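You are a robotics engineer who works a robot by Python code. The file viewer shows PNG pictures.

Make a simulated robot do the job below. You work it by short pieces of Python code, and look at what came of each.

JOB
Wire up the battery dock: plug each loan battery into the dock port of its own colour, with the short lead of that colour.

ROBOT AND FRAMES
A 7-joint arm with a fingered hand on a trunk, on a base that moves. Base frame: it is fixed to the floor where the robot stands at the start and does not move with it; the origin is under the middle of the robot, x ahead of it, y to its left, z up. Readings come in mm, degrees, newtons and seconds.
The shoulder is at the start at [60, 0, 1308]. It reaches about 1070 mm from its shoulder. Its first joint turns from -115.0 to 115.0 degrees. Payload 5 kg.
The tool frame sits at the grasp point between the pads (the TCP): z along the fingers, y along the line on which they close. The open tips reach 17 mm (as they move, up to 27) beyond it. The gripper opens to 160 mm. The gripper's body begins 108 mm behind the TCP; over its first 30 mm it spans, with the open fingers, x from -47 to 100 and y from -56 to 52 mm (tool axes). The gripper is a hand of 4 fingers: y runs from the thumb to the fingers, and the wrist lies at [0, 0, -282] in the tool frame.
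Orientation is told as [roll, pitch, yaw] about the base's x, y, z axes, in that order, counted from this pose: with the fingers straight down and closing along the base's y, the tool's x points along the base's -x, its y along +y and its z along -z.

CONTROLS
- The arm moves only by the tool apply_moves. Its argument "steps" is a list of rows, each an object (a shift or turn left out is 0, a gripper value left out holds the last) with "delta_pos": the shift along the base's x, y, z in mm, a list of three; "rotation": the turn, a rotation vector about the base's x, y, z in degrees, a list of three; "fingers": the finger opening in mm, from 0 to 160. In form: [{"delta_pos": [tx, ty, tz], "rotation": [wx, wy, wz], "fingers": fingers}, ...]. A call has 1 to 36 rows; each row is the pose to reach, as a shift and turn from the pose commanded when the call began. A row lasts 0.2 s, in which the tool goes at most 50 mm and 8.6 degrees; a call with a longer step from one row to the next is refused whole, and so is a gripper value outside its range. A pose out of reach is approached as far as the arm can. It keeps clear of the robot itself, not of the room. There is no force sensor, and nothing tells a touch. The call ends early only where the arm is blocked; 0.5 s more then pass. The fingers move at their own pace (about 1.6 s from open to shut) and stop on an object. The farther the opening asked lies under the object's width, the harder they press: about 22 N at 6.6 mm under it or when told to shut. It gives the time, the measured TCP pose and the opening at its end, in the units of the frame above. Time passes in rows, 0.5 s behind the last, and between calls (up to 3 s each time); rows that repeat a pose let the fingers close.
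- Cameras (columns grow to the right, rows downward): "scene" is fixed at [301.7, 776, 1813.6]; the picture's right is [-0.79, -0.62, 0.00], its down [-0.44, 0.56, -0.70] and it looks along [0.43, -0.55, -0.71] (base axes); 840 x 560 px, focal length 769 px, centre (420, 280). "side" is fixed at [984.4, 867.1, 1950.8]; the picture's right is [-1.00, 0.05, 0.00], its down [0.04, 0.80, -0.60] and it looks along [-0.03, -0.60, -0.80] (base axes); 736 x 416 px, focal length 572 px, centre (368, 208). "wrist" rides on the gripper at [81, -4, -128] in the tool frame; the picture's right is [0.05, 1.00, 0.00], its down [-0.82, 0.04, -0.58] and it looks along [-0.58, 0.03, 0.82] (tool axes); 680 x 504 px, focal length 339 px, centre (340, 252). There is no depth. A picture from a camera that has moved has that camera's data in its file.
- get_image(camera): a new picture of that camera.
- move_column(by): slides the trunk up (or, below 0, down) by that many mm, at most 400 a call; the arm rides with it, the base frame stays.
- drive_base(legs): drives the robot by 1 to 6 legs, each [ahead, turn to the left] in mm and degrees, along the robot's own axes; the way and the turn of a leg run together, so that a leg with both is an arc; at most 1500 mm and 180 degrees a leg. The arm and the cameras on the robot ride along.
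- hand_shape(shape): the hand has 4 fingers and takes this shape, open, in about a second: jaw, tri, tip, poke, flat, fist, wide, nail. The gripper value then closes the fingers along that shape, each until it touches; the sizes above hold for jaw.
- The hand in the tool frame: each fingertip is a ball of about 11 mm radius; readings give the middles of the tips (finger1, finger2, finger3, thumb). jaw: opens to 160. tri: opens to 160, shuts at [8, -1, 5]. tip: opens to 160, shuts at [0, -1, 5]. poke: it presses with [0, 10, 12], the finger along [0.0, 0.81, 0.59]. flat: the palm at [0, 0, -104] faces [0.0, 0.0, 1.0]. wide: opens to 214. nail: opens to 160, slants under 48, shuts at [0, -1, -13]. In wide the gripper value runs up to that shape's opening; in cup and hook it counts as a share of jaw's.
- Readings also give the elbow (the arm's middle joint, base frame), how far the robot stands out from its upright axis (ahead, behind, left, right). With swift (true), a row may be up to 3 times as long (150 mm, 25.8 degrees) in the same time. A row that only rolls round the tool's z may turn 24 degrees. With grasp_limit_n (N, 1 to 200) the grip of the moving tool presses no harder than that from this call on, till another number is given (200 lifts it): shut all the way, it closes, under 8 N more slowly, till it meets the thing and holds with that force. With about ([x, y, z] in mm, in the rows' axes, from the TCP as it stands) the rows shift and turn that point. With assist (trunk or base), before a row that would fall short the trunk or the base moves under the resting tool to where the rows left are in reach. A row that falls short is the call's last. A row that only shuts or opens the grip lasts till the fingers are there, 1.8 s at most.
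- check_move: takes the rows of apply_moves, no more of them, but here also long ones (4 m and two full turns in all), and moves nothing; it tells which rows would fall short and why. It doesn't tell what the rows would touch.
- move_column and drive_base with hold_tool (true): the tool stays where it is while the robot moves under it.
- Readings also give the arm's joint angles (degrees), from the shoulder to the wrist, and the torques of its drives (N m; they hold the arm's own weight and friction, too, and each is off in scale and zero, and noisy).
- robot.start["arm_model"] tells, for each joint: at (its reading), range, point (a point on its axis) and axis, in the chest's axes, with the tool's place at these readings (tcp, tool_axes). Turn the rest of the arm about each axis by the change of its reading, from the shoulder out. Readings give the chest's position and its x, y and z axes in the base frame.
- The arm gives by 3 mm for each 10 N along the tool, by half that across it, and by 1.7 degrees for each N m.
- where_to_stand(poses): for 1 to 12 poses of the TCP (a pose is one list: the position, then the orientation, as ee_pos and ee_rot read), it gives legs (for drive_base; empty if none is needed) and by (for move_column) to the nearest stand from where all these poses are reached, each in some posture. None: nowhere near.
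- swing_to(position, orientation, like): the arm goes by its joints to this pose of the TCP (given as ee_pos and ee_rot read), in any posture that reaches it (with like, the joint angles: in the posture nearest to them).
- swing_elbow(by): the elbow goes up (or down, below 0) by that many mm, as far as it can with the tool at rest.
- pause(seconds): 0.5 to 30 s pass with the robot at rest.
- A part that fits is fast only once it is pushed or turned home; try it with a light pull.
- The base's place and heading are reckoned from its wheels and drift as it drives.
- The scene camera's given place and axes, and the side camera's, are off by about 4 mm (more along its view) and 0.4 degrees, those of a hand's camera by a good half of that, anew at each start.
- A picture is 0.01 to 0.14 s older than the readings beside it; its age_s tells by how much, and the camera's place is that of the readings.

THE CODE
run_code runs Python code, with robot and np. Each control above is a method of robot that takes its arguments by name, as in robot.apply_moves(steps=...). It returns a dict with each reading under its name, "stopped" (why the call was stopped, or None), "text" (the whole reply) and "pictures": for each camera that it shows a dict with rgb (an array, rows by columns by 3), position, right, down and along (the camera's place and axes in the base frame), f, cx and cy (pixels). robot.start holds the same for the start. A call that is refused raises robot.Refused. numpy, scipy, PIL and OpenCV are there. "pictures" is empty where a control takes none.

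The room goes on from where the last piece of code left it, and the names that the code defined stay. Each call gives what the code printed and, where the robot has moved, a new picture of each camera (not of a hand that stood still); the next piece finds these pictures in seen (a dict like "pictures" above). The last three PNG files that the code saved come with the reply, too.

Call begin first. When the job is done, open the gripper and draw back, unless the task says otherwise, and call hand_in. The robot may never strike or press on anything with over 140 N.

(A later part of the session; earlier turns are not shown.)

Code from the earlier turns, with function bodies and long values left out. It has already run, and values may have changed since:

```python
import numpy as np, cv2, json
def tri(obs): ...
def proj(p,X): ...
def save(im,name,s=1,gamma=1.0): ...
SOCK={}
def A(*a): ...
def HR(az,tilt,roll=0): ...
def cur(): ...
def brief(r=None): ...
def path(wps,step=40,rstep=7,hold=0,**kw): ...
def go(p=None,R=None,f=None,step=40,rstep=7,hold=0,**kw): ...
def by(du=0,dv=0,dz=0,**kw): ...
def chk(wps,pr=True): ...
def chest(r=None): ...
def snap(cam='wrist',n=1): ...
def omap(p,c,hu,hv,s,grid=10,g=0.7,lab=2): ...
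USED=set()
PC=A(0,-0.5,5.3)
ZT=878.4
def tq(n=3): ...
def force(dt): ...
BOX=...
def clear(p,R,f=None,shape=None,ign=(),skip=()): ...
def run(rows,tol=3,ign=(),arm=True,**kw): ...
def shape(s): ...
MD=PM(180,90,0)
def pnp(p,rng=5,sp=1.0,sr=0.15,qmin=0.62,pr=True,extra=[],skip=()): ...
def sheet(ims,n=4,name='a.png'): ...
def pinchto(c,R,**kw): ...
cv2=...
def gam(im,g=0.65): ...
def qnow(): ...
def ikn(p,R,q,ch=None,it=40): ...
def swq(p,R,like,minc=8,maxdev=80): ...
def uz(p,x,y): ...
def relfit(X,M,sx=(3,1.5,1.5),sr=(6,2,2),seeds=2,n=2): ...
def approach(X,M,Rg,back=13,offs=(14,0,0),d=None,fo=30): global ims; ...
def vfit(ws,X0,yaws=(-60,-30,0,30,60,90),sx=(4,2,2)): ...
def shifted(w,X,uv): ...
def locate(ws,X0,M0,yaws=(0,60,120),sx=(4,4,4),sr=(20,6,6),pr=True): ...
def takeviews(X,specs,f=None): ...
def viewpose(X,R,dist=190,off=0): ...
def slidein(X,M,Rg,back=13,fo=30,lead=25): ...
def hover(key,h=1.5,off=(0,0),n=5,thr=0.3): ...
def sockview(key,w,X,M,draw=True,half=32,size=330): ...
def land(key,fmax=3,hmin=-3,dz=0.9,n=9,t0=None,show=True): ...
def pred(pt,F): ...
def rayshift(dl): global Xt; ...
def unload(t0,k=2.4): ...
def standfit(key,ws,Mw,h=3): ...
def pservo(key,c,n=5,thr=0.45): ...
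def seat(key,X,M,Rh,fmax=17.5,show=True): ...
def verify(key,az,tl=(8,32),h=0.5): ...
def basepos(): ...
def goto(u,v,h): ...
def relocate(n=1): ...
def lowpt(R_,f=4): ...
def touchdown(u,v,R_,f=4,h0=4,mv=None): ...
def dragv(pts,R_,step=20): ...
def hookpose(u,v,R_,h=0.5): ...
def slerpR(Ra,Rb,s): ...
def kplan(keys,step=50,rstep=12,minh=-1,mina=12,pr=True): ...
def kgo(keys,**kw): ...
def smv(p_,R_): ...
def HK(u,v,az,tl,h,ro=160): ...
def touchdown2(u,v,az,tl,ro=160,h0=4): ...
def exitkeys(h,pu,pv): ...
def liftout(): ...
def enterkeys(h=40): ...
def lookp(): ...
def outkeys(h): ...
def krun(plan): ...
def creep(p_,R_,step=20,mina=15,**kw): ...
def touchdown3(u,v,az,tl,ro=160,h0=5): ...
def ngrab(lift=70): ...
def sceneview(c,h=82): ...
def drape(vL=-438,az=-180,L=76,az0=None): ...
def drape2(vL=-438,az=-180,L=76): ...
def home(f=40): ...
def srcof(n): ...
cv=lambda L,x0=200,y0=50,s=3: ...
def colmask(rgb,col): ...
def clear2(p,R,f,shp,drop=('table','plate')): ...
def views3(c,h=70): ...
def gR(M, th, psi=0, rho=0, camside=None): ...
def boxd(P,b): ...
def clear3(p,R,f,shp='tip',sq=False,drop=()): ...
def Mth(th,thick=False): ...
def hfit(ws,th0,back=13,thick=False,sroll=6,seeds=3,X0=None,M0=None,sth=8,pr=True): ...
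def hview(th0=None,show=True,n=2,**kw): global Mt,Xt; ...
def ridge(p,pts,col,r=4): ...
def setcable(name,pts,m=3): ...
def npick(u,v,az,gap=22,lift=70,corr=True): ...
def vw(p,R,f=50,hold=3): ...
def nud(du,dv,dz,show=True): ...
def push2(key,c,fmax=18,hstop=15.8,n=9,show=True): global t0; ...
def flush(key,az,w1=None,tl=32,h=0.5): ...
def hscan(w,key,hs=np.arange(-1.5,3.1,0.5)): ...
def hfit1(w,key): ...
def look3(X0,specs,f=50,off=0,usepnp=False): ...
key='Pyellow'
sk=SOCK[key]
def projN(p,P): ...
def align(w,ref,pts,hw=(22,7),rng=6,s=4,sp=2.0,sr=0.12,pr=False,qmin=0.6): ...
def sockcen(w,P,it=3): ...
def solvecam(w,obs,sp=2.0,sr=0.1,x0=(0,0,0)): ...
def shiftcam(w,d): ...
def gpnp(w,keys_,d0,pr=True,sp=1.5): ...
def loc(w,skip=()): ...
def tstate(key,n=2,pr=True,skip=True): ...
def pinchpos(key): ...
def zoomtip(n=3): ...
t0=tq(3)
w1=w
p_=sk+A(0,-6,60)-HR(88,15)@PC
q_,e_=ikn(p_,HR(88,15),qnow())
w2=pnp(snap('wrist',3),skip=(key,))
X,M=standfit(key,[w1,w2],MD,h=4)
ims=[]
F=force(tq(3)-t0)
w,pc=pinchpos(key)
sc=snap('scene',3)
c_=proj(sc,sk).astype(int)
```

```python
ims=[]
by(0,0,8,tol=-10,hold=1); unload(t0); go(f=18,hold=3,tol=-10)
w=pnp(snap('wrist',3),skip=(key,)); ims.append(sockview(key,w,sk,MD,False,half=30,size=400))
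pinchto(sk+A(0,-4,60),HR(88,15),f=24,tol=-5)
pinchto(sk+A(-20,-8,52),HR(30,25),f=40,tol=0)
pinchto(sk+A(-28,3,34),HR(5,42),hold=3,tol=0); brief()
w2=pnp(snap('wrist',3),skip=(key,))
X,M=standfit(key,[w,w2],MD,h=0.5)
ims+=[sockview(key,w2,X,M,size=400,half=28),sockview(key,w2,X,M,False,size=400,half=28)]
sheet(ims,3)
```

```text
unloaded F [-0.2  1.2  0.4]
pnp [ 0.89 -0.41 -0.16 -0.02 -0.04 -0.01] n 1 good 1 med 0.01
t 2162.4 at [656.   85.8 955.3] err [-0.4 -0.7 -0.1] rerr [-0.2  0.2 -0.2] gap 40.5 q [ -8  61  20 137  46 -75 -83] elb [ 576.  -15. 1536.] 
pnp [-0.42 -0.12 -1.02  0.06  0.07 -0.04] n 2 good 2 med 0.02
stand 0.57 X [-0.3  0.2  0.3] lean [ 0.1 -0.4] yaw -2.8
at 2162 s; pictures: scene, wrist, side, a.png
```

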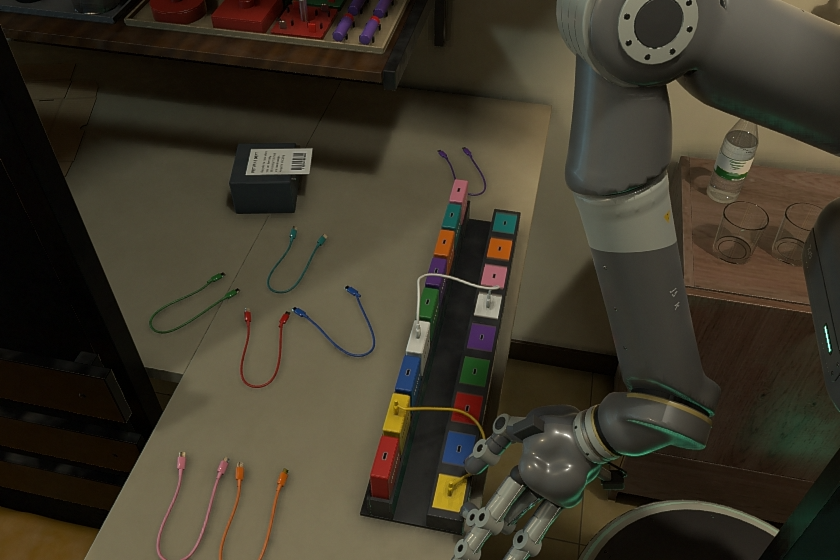

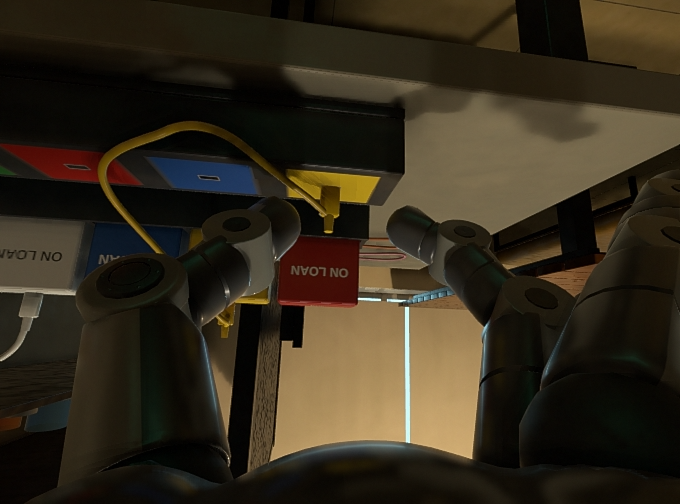

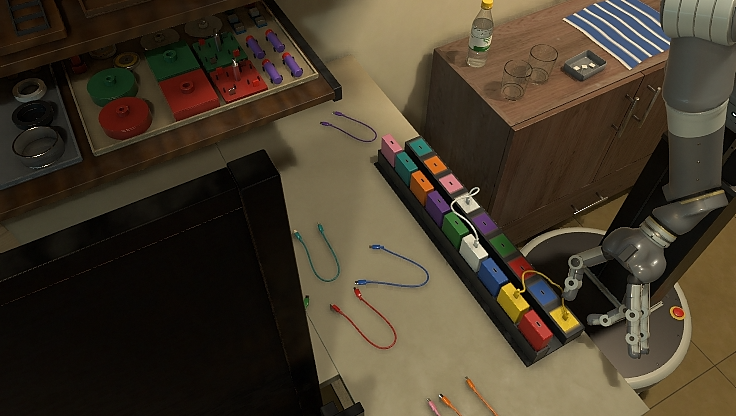

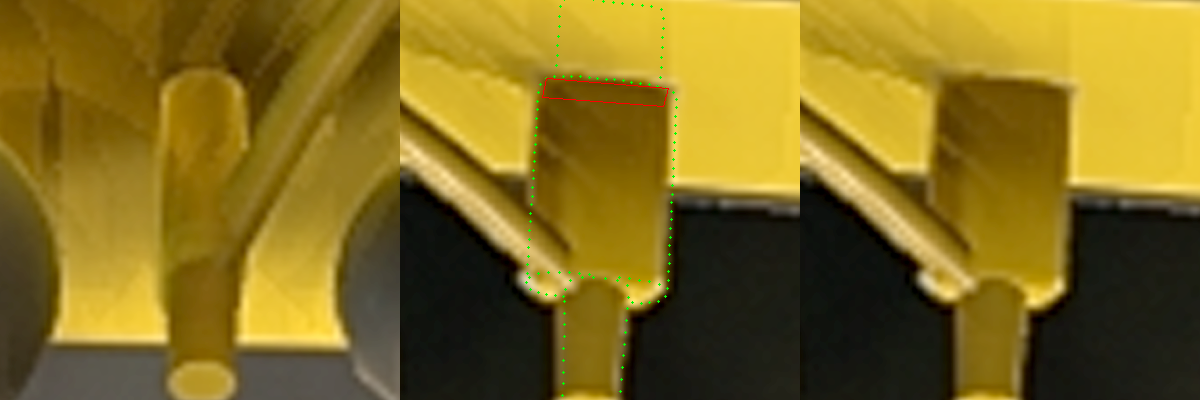

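```python
USED.add('Pyellow') if isinstance(USED,set) else USED.append('Pyellow')
print(USED)
go(A(645,90,1010),HR(3,25),step=20)
def plugbox(key):
    s=SOCK[key]; BOX['plug'+key]=(s[0]-3.5,s[0]+3.5,s[1]-6,s[1]+6,s[2],s[2]+17)
BOX.pop('plugBy0')
for k in USED: plugbox(k)
go(A(700,30,1110),HR(0,15),step=30); brief()
swq(A(740,-20,1130),HR(0,8),[-10,20,0,120,0,25,-80],maxdev=130)
go(A(880,-200,1010),HR(0,0),f=40,hold=3); brief()
w=pnp(snap('wrist',3))
im=omap(w,A(960,-210,ZT+3),130,130,3.5,grid=20)
save(im,'a.png')
```

```text
{'Bwhite', 'Byellow', 'Pyellow', 'Pwhite'}
t 2166.3 at [ 701.3   28.5 1111.6] err [ 1.3 -1.5  1.6] rerr [-0.1  0.1  0.2] gap 40.5 q [  42   52   69  127  110  -58 -173] elb [ 487. -263. 1602.] 
path: hand (76.8, 'thnail', 'plugByellow', np.float64(0.23)) arm (300.8, 18, 'archW1') dev 111
t 2170.7 at [ 740.2  -20.8 1130. ] err [ 0.2 -0.8 -0. ] rerr [ 0.3 -0.   0. ] gap 40.3 q [ -7  28   0 116 -10  32 -90] elb [ 443.  -54. 1705.] 
t 2172.9 at [ 880.2 -201.3 1008.3] err [ 0.2 -1.3 -1.7] rerr [0.1 0.1 0.2] gap 40.3 q [  12   60    2   74  -16   53 -114] elb [ 574. -150. 1537.] 
pnp: no sockets
at 2173 s; pictures: scene, wrist, side, a.png
```

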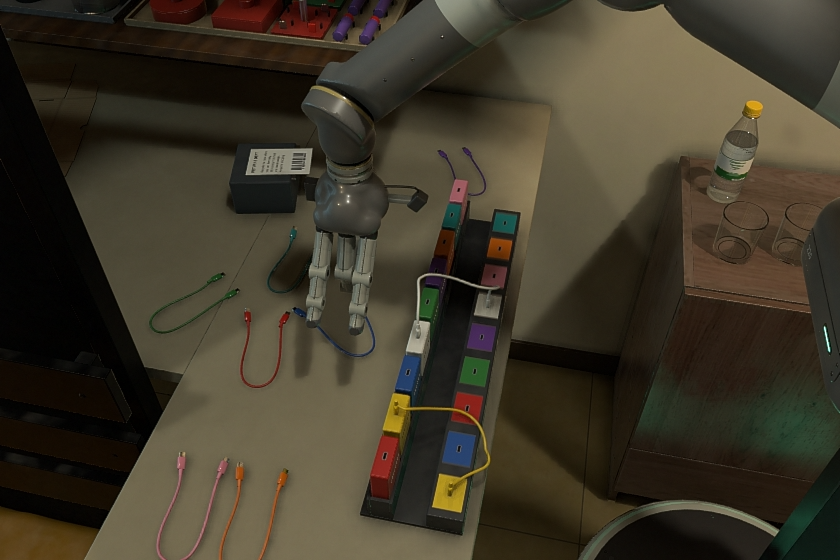

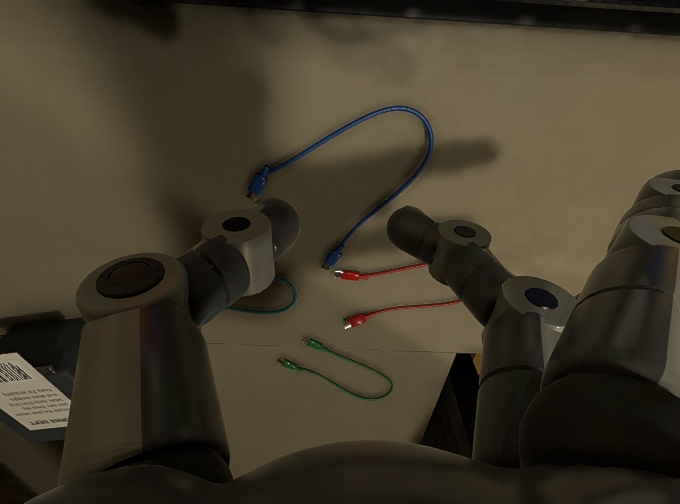

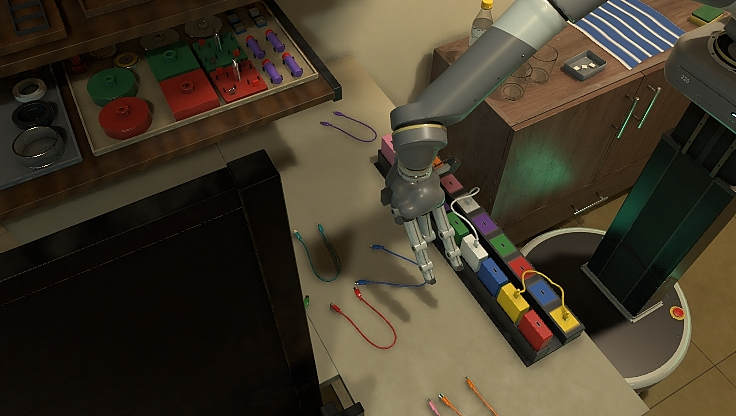

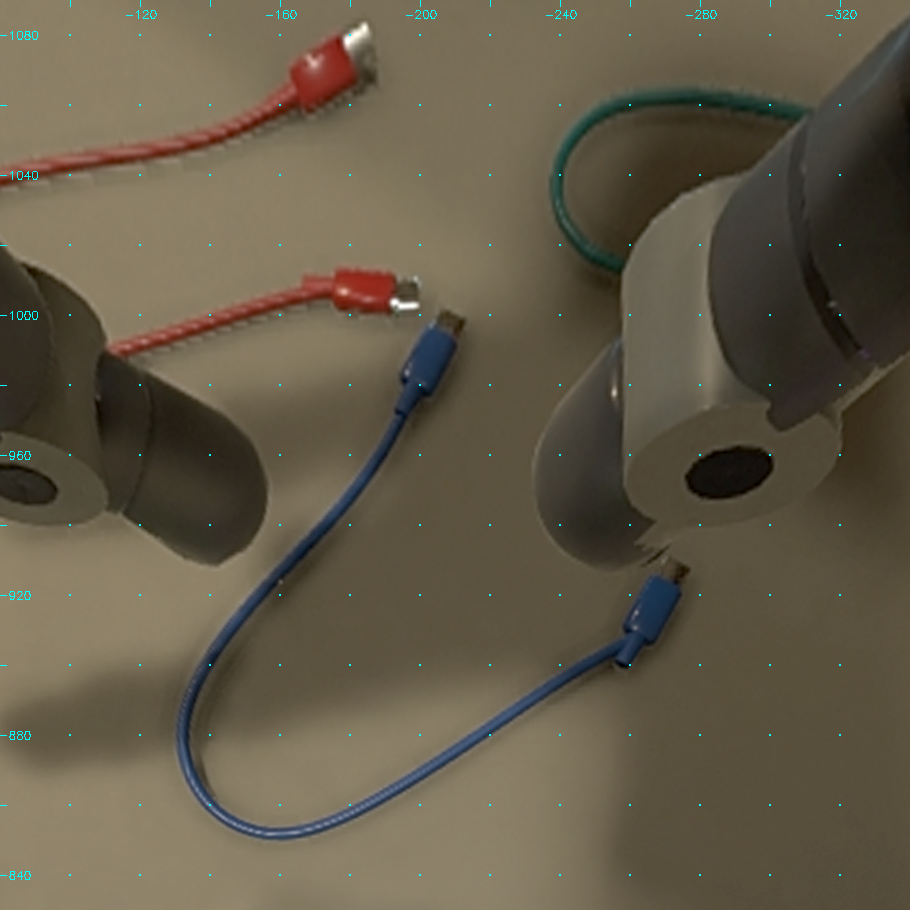

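```python
ims=[]
go(A(900,-240,1090),HR(0,0),f=30)
shape('nail')
wps=[(A(905,-250,1090),HR(a,0)) for a in (-70,-140,-210)]+[(A(915,-266,ZT+75),HR(-210,0))]
if chk(wps):
    path(wps,rstep=20,f=24,hold=3) if False else path(wps,hold=3)
    go(f=24,hold=3); brief()
    w=pnp(snap('wrist',3))
    save(omap(w,A(915,-266,ZT+3),40,40,10,grid=10),'a.png')
```

```text
would fall short: row 3, 4 (row 3: joint 7 at its end (1 is at the shoulder); short by 0.0 mm and 78.0 degrees; another posture of the arm reaches the last pose; with assist the robot looks for a place from which the rows are in reach)
at 2175 s; pictures: scene, wrist, side
```

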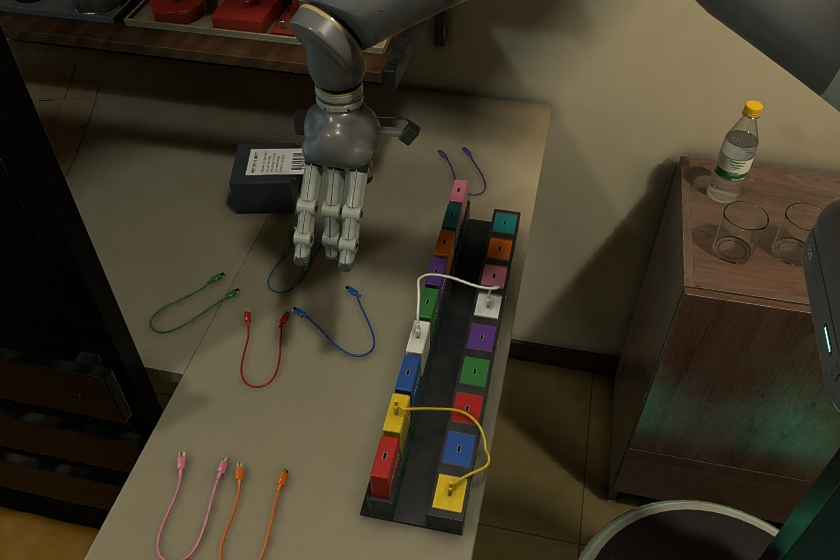

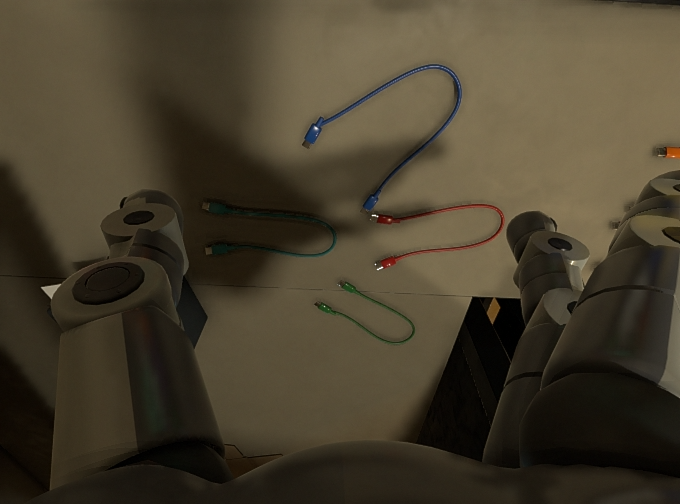

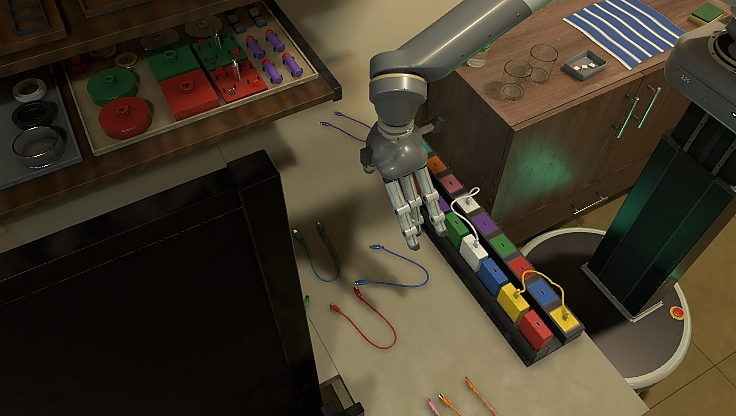

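```python
def turnto(az,tilt=0,p=None,az0=None,**kw):
    p0,R_=cur(); y=R_[:,1]; a0=np.degrees(np.arctan2(-y[0],y[1])) if az0 is None else az0
    if az0 is None:
        ch,_=chest(); est=np.degrees(np.arctan2(p0[1]-ch[1],p0[0]-ch[0]))-(qnow()[6]+90)   # rough unwrapped azimuth
        a0=a0+360*np.round((est-a0)/360)
    t0_=np.degrees(np.arccos(np.clip(-R_[2,2],-1,1)))
    p=p0 if p is None else np.array(p,float); n=int(np.ceil(abs(az-a0)/100)) or 1
    for i in range(1,n+1):
        s=i/n; wp=(p0+(p-p0)*s,HR(a0+(az-a0)*s,t0_+(tilt-t0_)*s))
        if not chk([wp]): raise RuntimeError('unreachable at az %.0f'%(a0+(az-a0)*s))
        go(*wp,**kw)
go(f=24,hold=2)
turnto(-210,p=A(910,-255,1080))
go(A(915,-266,ZT+75),HR(-210,0),hold=3); brief()
w=snap('wrist',3)
save(omap(w,A(915,-266,ZT+3),40,40,10,grid=10),'a.png')
```

```text
every row is in reach
every row is in reach
every row is in reach
t 2187.3 at [ 915.2 -267.9  952.1] err [ 0.2 -1.9 -1.3] rerr [-0.1 -0.  -0.1] gap 23.2 q [ -3  81 -42  55  31  70  64] elb [ 615.  -84. 1411.]
at 2187 s; pictures: scene, wrist, side, a.png
```

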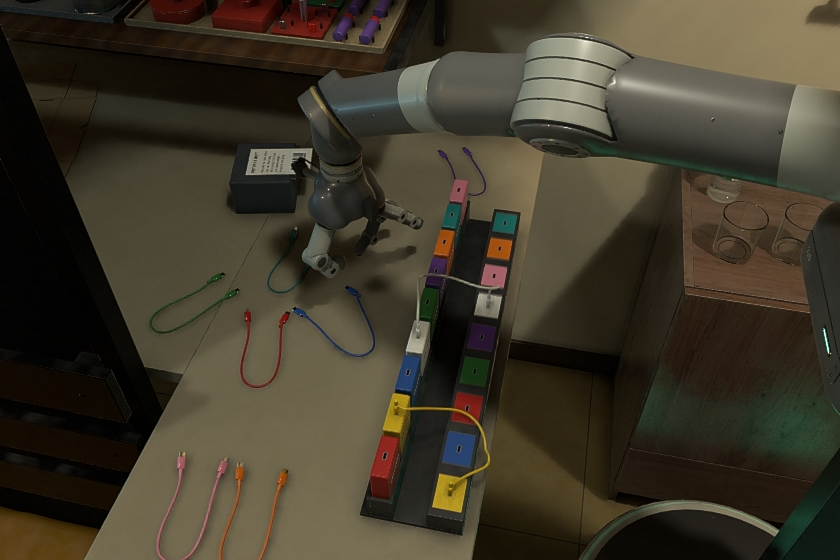

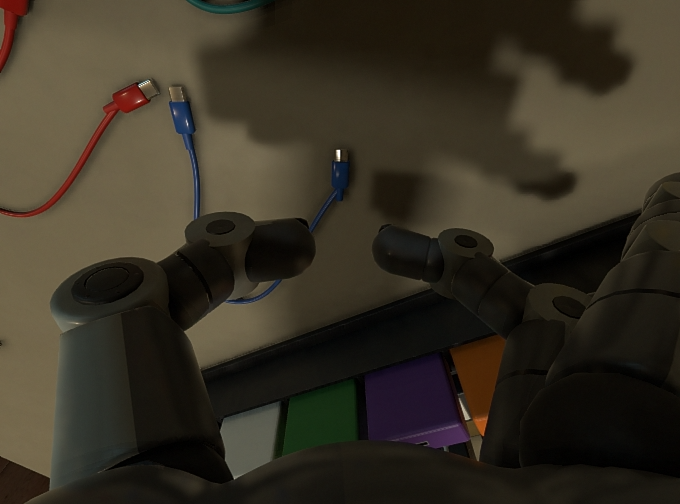

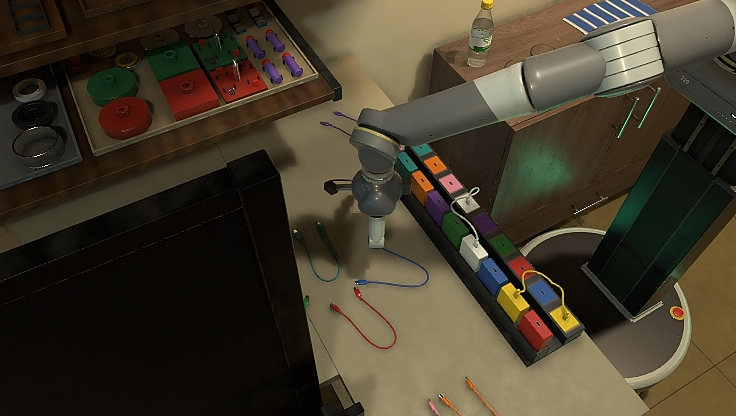

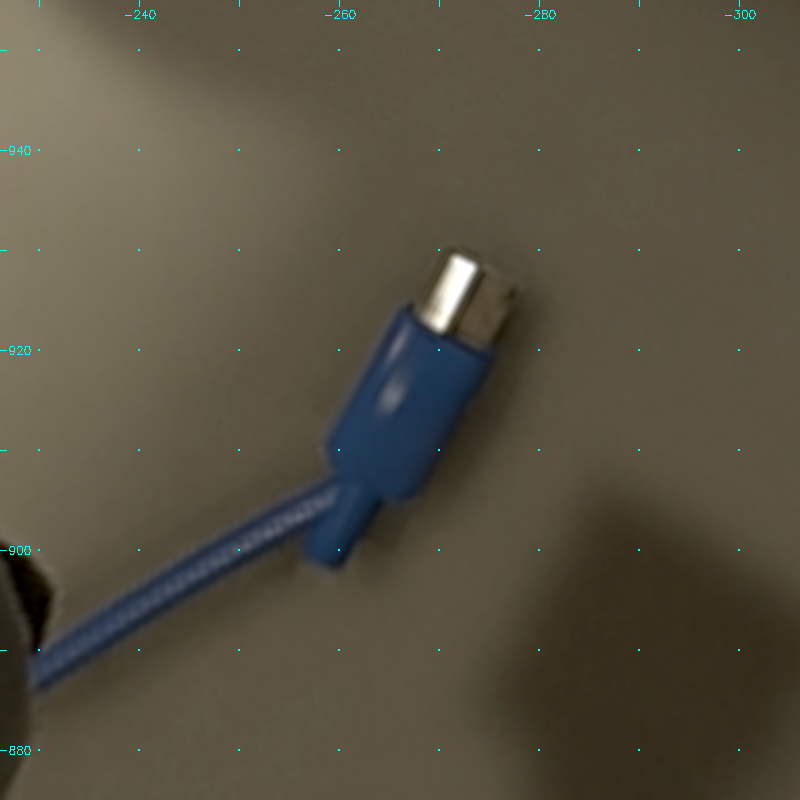

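```python
ims=[]
npick(914,-266.5,-205,corr=False)
sheet(ims,3)
```

```text
down z -1.3 F [-0.1 -0.   2.3]
gap 5.5
gap 3.8
at 2201 s; pictures: scene, wrist, side, a.png
```

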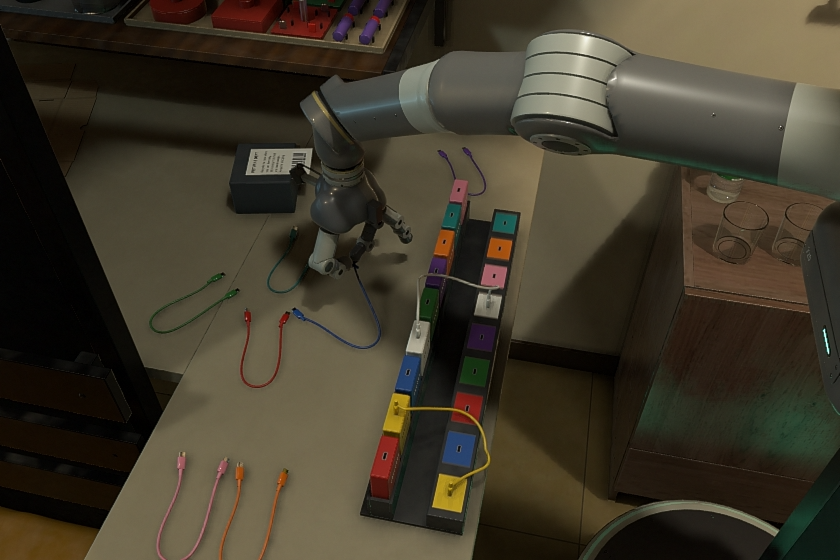

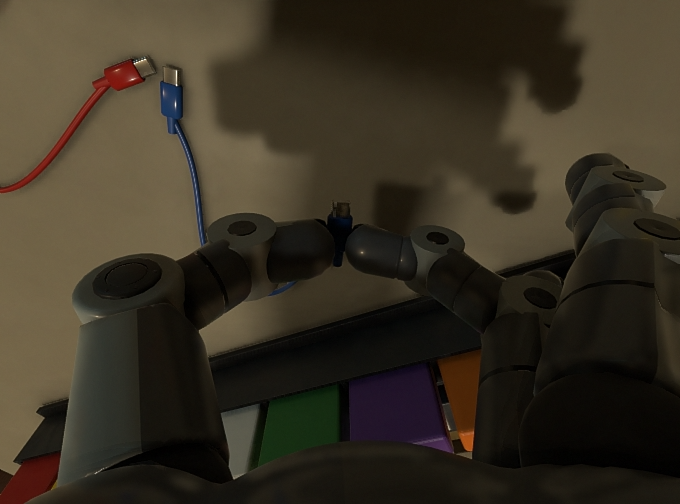

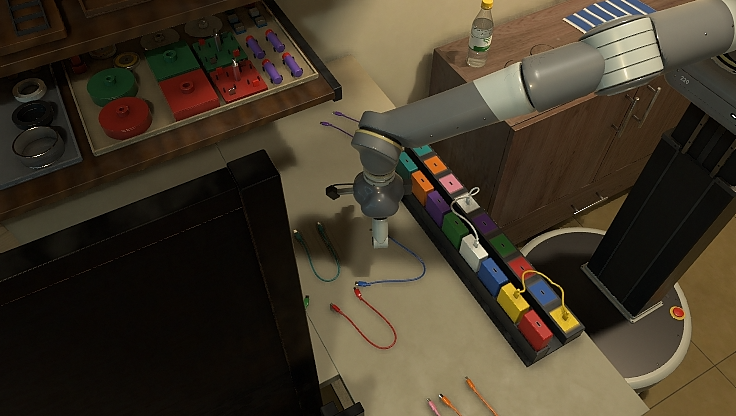

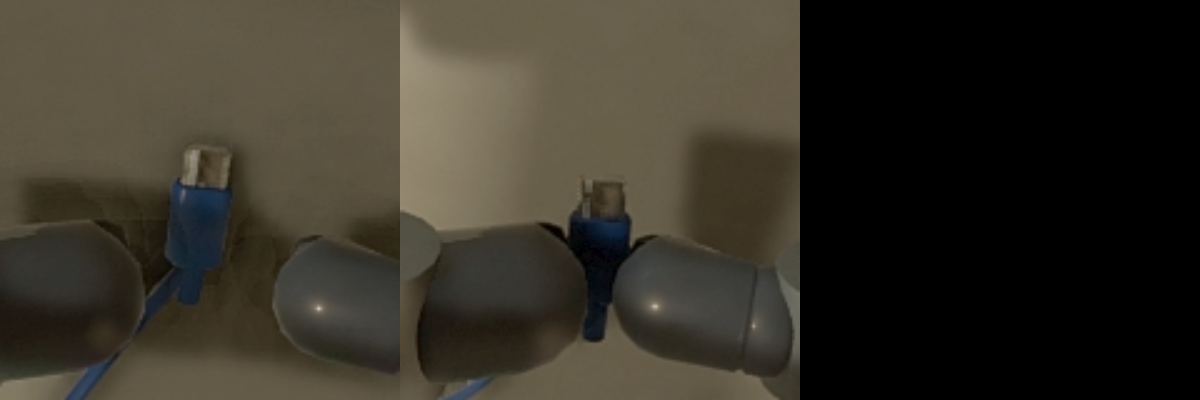

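```python
ims=[]
go(A(900,-240,1060),HR(-205,0),step=25); go(A(880,-240,1200),step=25,hold=2)
turnto(0,p=A(850,-330,1200))
go(A(835,-380,1195),HR(0,0),step=20,hold=5); brief()
def wide3(c,h=110):
    return views3(c,h=h)
sc,sd,w=views3(A(820,-380,1030),h=110)
sheet(ims,3)
```

```text
every row is in reach
every row is in reach
every row is in reach
t 2214.5 at [ 834.6 -380.8 1196.2] err [-0.4 -0.8  1.2] rerr [-0.   0.1  0.2] gap 2.2 q [  26   47    0   70  -21   75 -138] elb [ 502. -215. 1618.]
at 2216 s; pictures: scene, wrist, side, a.png
```

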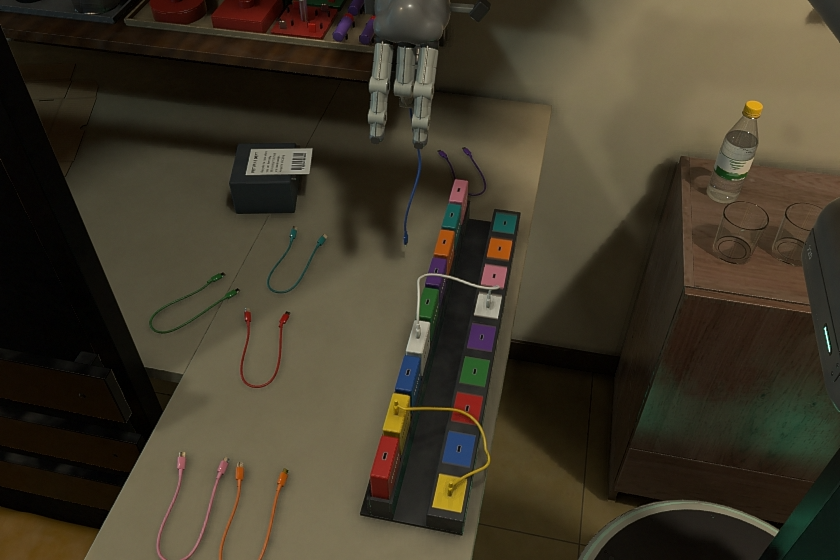

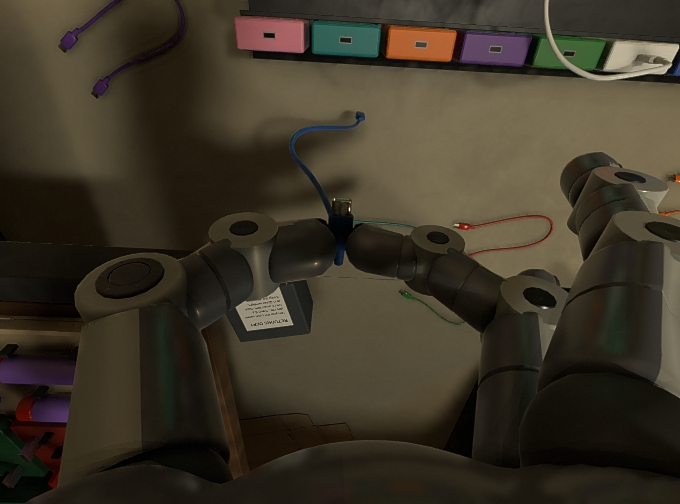

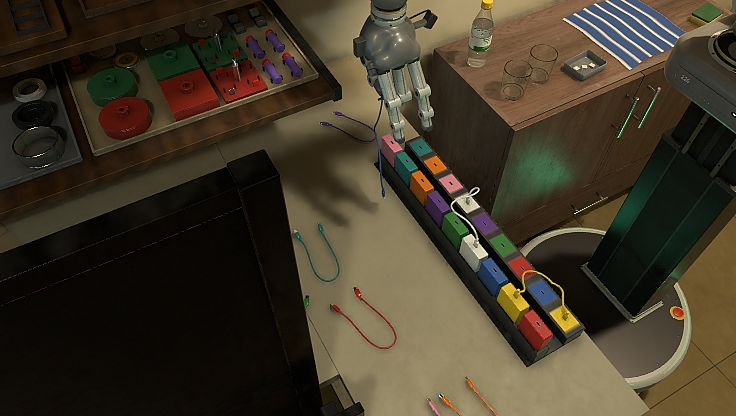

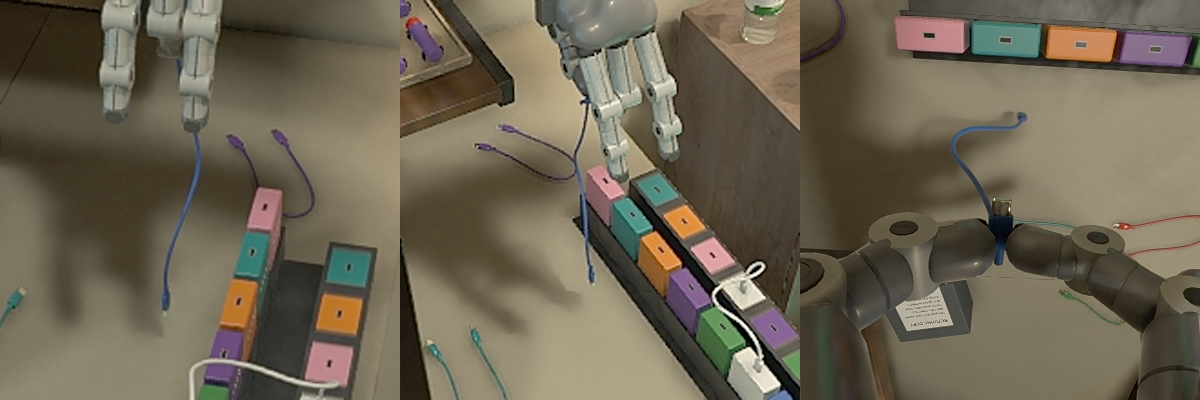

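```python
ims=[]
v0=-368
path([(A(820,v0,1160),HR(0,0)),(A(790,v0,1128),HR(0,0)),(A(740,v0,1095),HR(0,0))],step=15,hold=3)
views3(A(770,-380,980),h=80)
path([(A(685,v0,1050),HR(0,10))],step=15,hold=3)
views3(A(770,-380,980),h=80); brief()
sheet(ims,3)
```

```text
t 2221.9 at [ 683.9 -368.8 1051.2] err [-1.1 -0.8  1.2] rerr [-0.1  0.1  0.1] gap 2.3 q [  41   40    7  112   -3   24 -135] elb [ 441. -260. 1656.]
at 2222 s; pictures: scene, wrist, side, a.png
```

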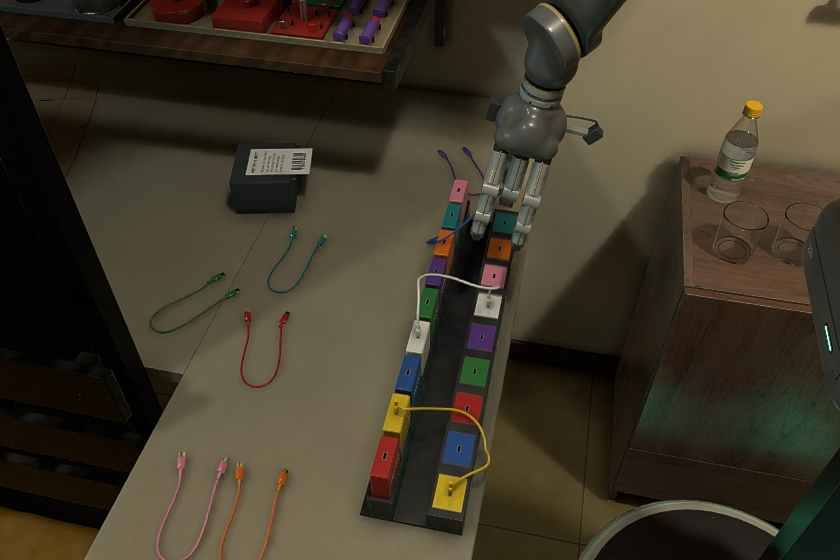

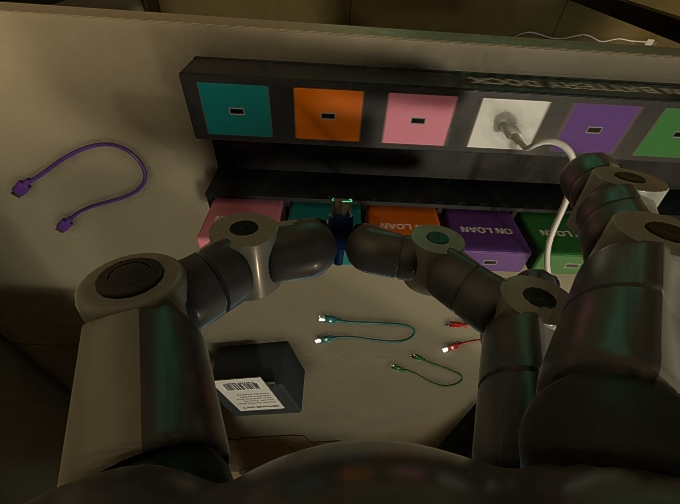

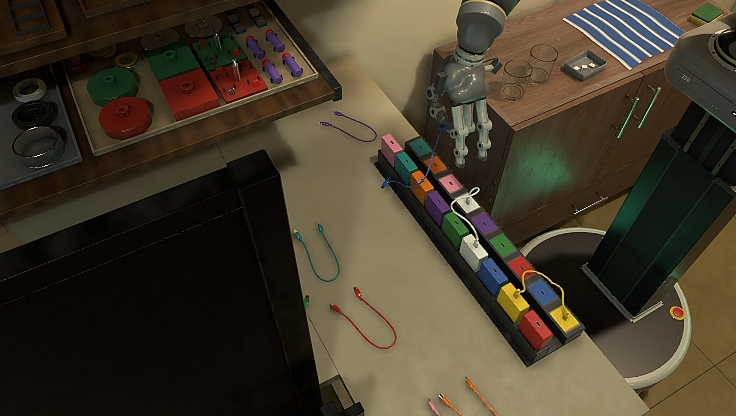

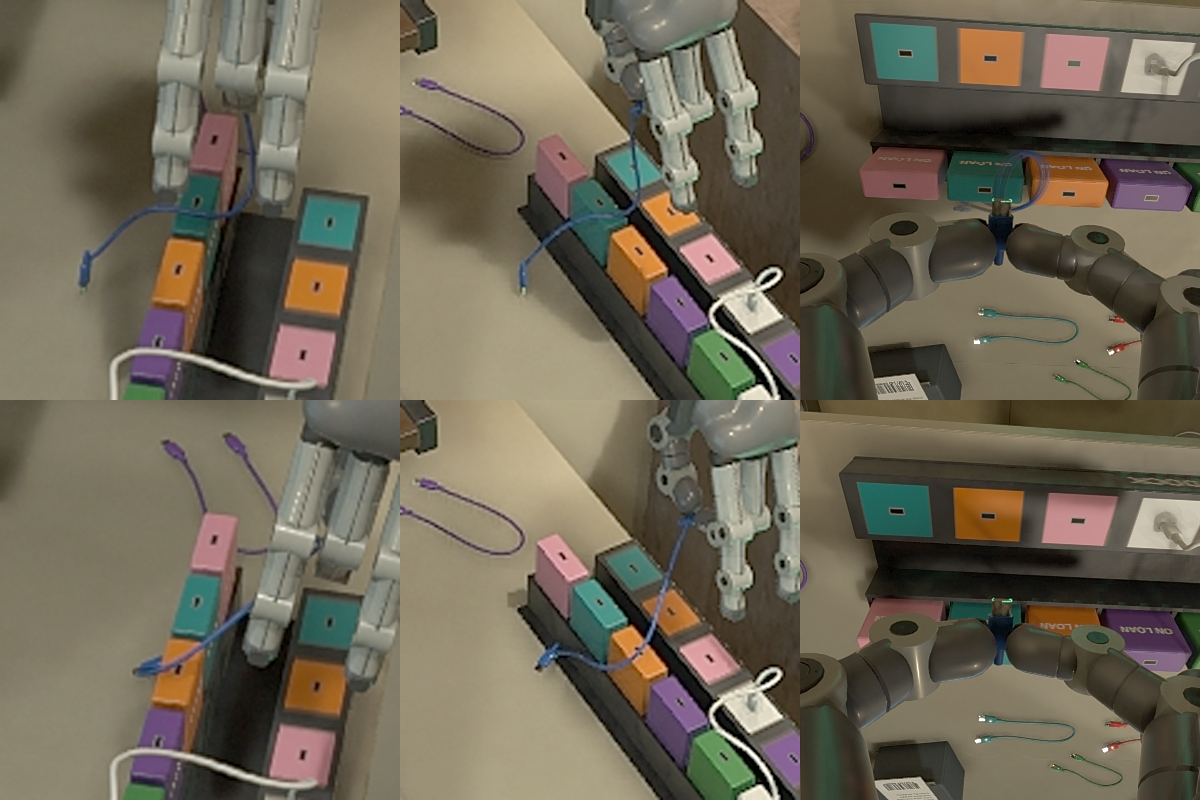

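```python
ims=[]
sc=snap('scene',3); sd=snap('side',3)
def big(p,c,h,s):
    x,y=np.round(proj(p,c)).astype(int)[:2]; x0,y0=x-h,y-h
    im=gam(cv2.resize(np.asarray(p['rgb'])[y0:y0+2*h,x0:x0+2*h],None,fx=s,fy=s,interpolation=cv2.INTER_CUBIC),0.7)
    return im,(x0,y0,s)
a,oa=big(sc,A(750,-360,1000),60,5); b,ob=big(sd,A(750,-360,1000),50,6); print(oa,ob)
sheet([a,b],2)
print(srcof('cv')); 
```

```text
(np.int64(403), np.int64(155), 5) (np.int64(370), np.int64(107), 6)
cv=lambda L,x0=200,y0=50,s=3: np.array(L,float)/s+[x0,y0]
at 2222 s; pictures: a.png
```

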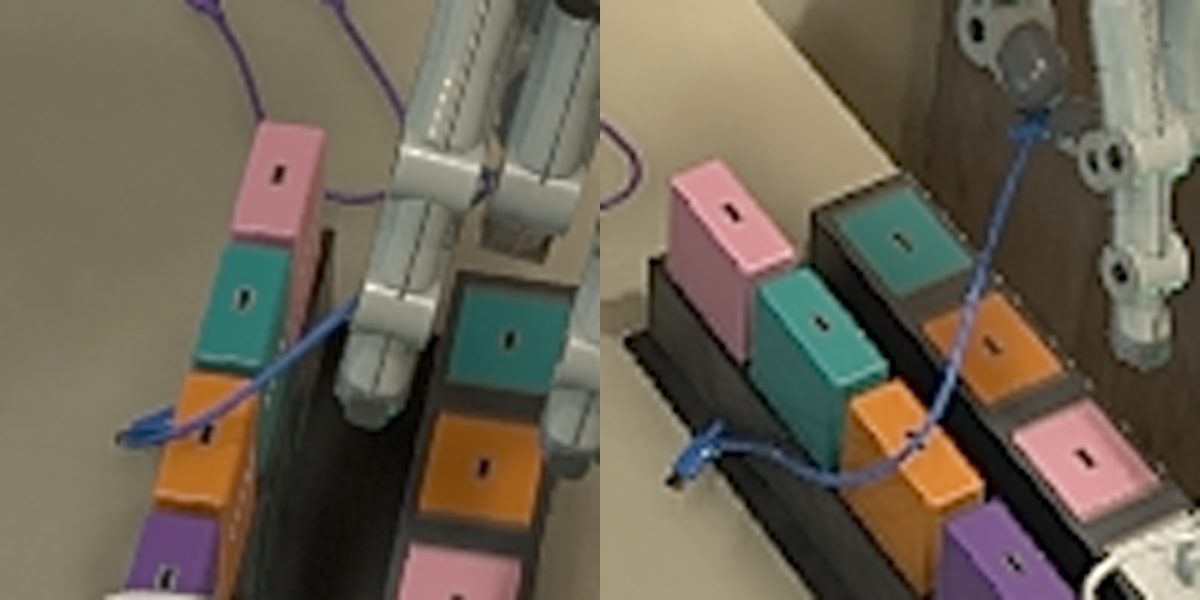

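```python
def PX(o,x,y,off=0): return (o[0]+(x-off+0.5)/o[2]-0.5,o[1]+(y+0.5)/o[2]-0.5)
def tri2(pa,pb): return tri([(sc,*PX(oa,*pa)),(sd,*PX(ob,*pb,off=600))])
print(tri2((122,438),(672,484)), tri2((165,418),(718,432)), tri2((215,412),(905,450)), tri2((350,310),(965,320)))
```

```text
(array([ 819.75, -409.44,  880.19]), [0.05, 0.05]) (array([ 801.67, -404.68,  901.73]), [3.42, 3.42]) (array([ 773.73, -319.77,  976.76]), [5.16, 5.16]) (array([ 735.35, -342.45, 1006.6 ]), [5.82, 5.82])
at 2222 s; pictures: none, as the robot has not moved
```

```python
ims=[]
path([(A(650,-362,990),HR(0,30))],step=12,hold=2)
views3(A(770,-360,950),h=70)
path([(A(632,-358,930),HR(0,42))],step=12,hold=3,tol=0)
views3(A(770,-360,950),h=70); brief()
sheet(ims,3)
```

```text
t 2225.6 at [ 632.5 -358.9  929.2] err [ 0.5 -0.9 -0.8] rerr [-0.2 -0.3 -0.1] gap 2.3 q [  91   73   35  126  -14  -27 -145] elb [ 241. -462. 1464.]
at 2226 s; pictures: scene, wrist, side, a.png
```

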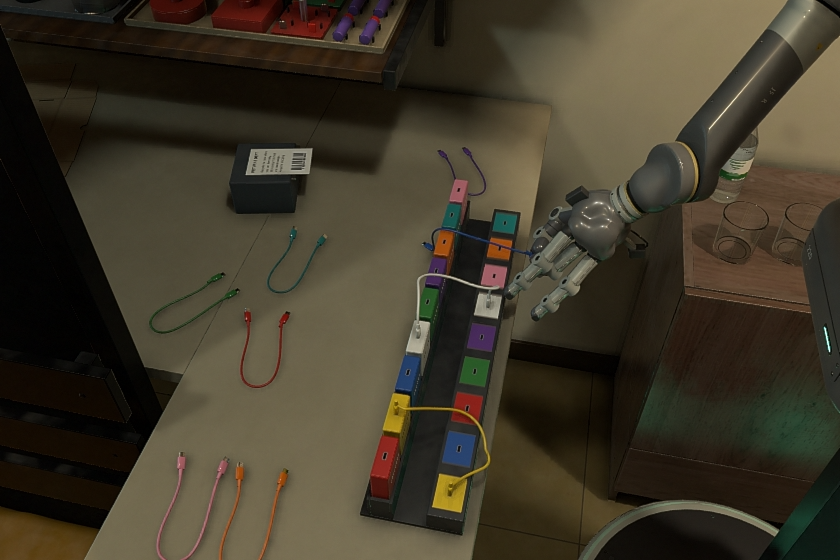

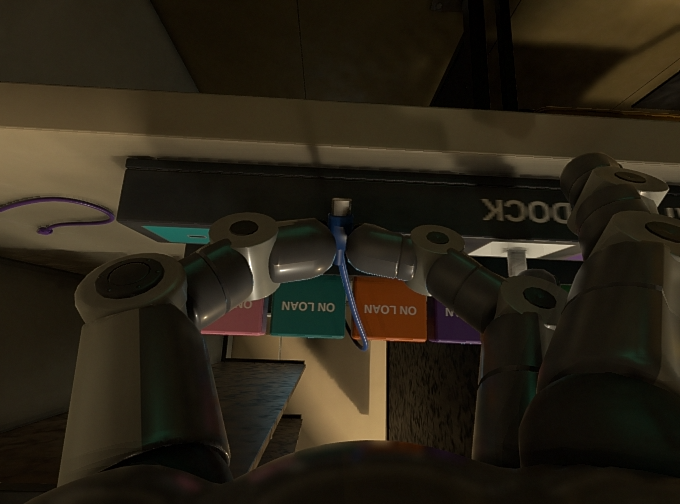

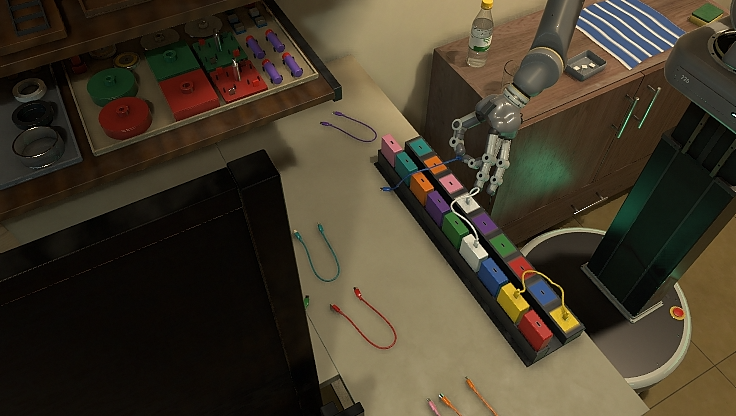

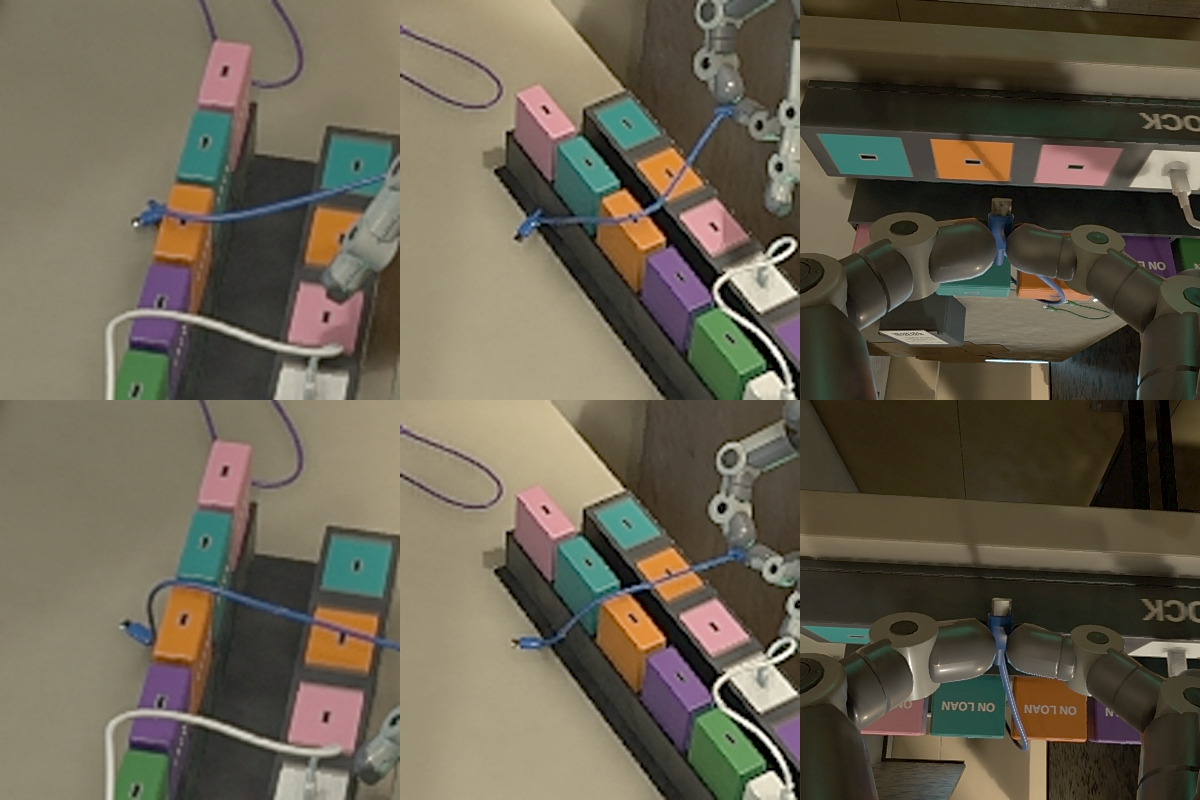

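```python
ims=[]
def backplug(show=True):
    global sc,sd,oa,ob
    sc=snap('scene',3); sd=snap('side',3)
    a,oa=big(sc,A(770,-370,930),50,6); b,ob=big(sd,A(770,-370,930),50,6)
    ims.extend([a,b])
print(clear(A(618,-355,897),HR(0,46),0,'nail'))
path([(A(616,-355,897),HR(0,46))],step=10,hold=4,tol=0); brief()
backplug(); sheet(ims,2)
```

```text
(12.8, 'f3snail', 'bar')
t 2227.3 at [ 615.1 -355.2  896.9] err [-0.9 -0.2 -0.1] rerr [-0.3 -0.  -0.2] gap 2.3 q [  95   80   33  124  -25  -31 -141] elb [ 216. -466. 1415.]
at 2227 s; pictures: scene, wrist, side, a.png
```

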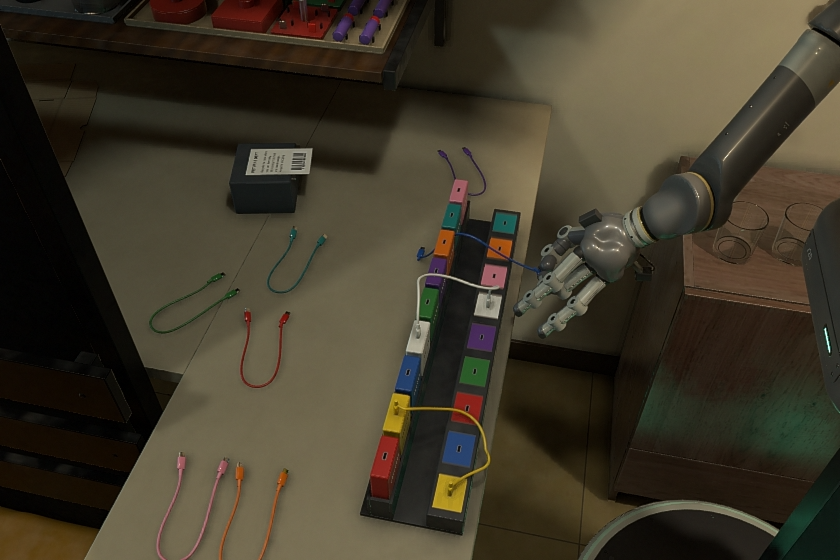

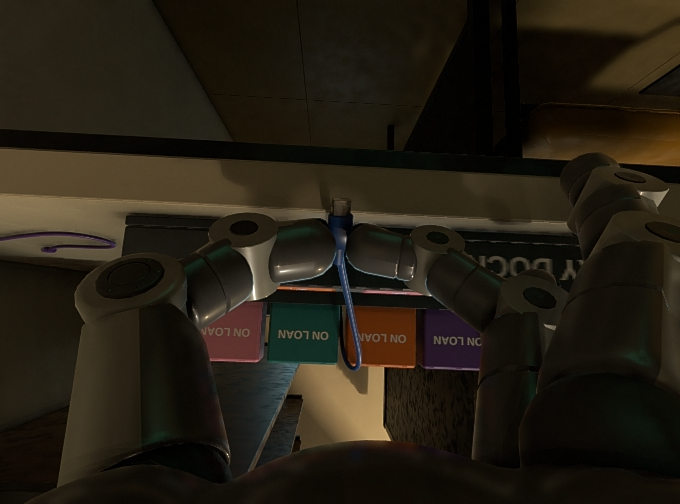

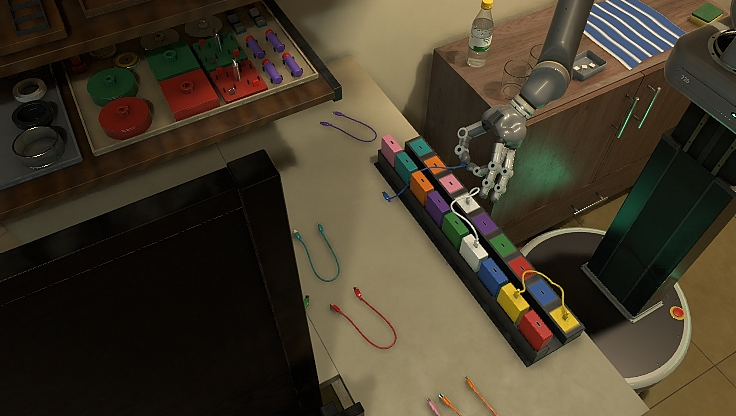

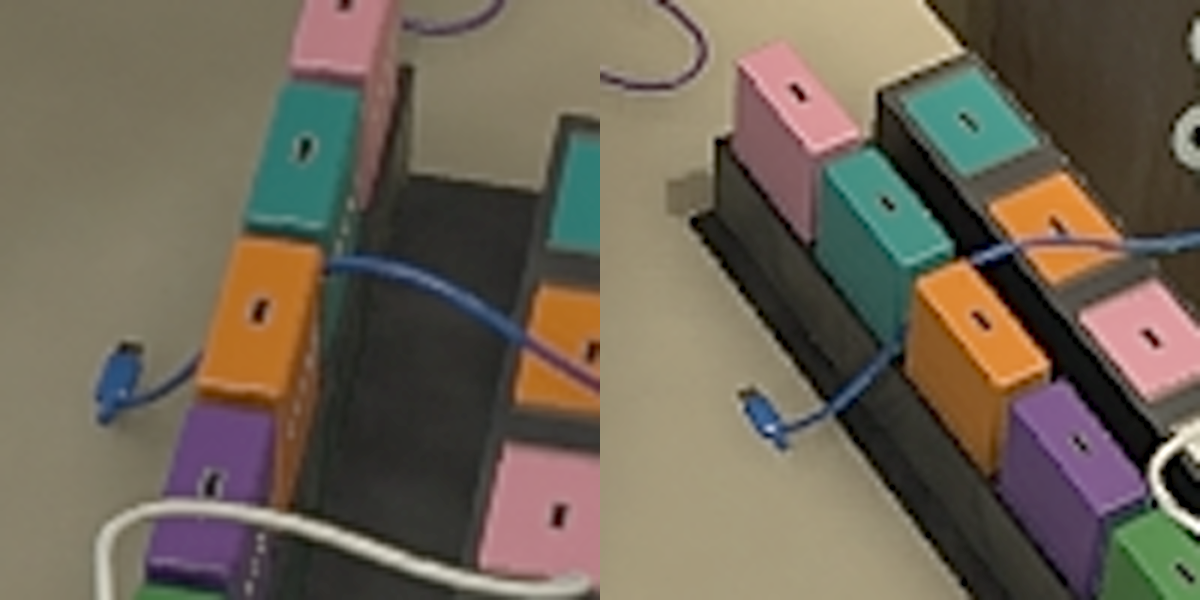

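```python
ims=[]
go(f=26,hold=8,tol=0)
views3(A(640,-355,890),h=60)
by(-35,0,12,step=10,hold=3)
views3(A(640,-355,890),h=60); brief()
sheet(ims,3)
```

```text
t 2231.8 at [ 580.4 -354.5  909.2] err [-0.6  0.5  0.2] rerr [-0.3 -0.  -0.2] gap 25.6 q [  98   77   30  127  -31  -32 -137] elb [ 193. -467. 1434.]
at 2232 s; pictures: scene, wrist, side, a.png
```

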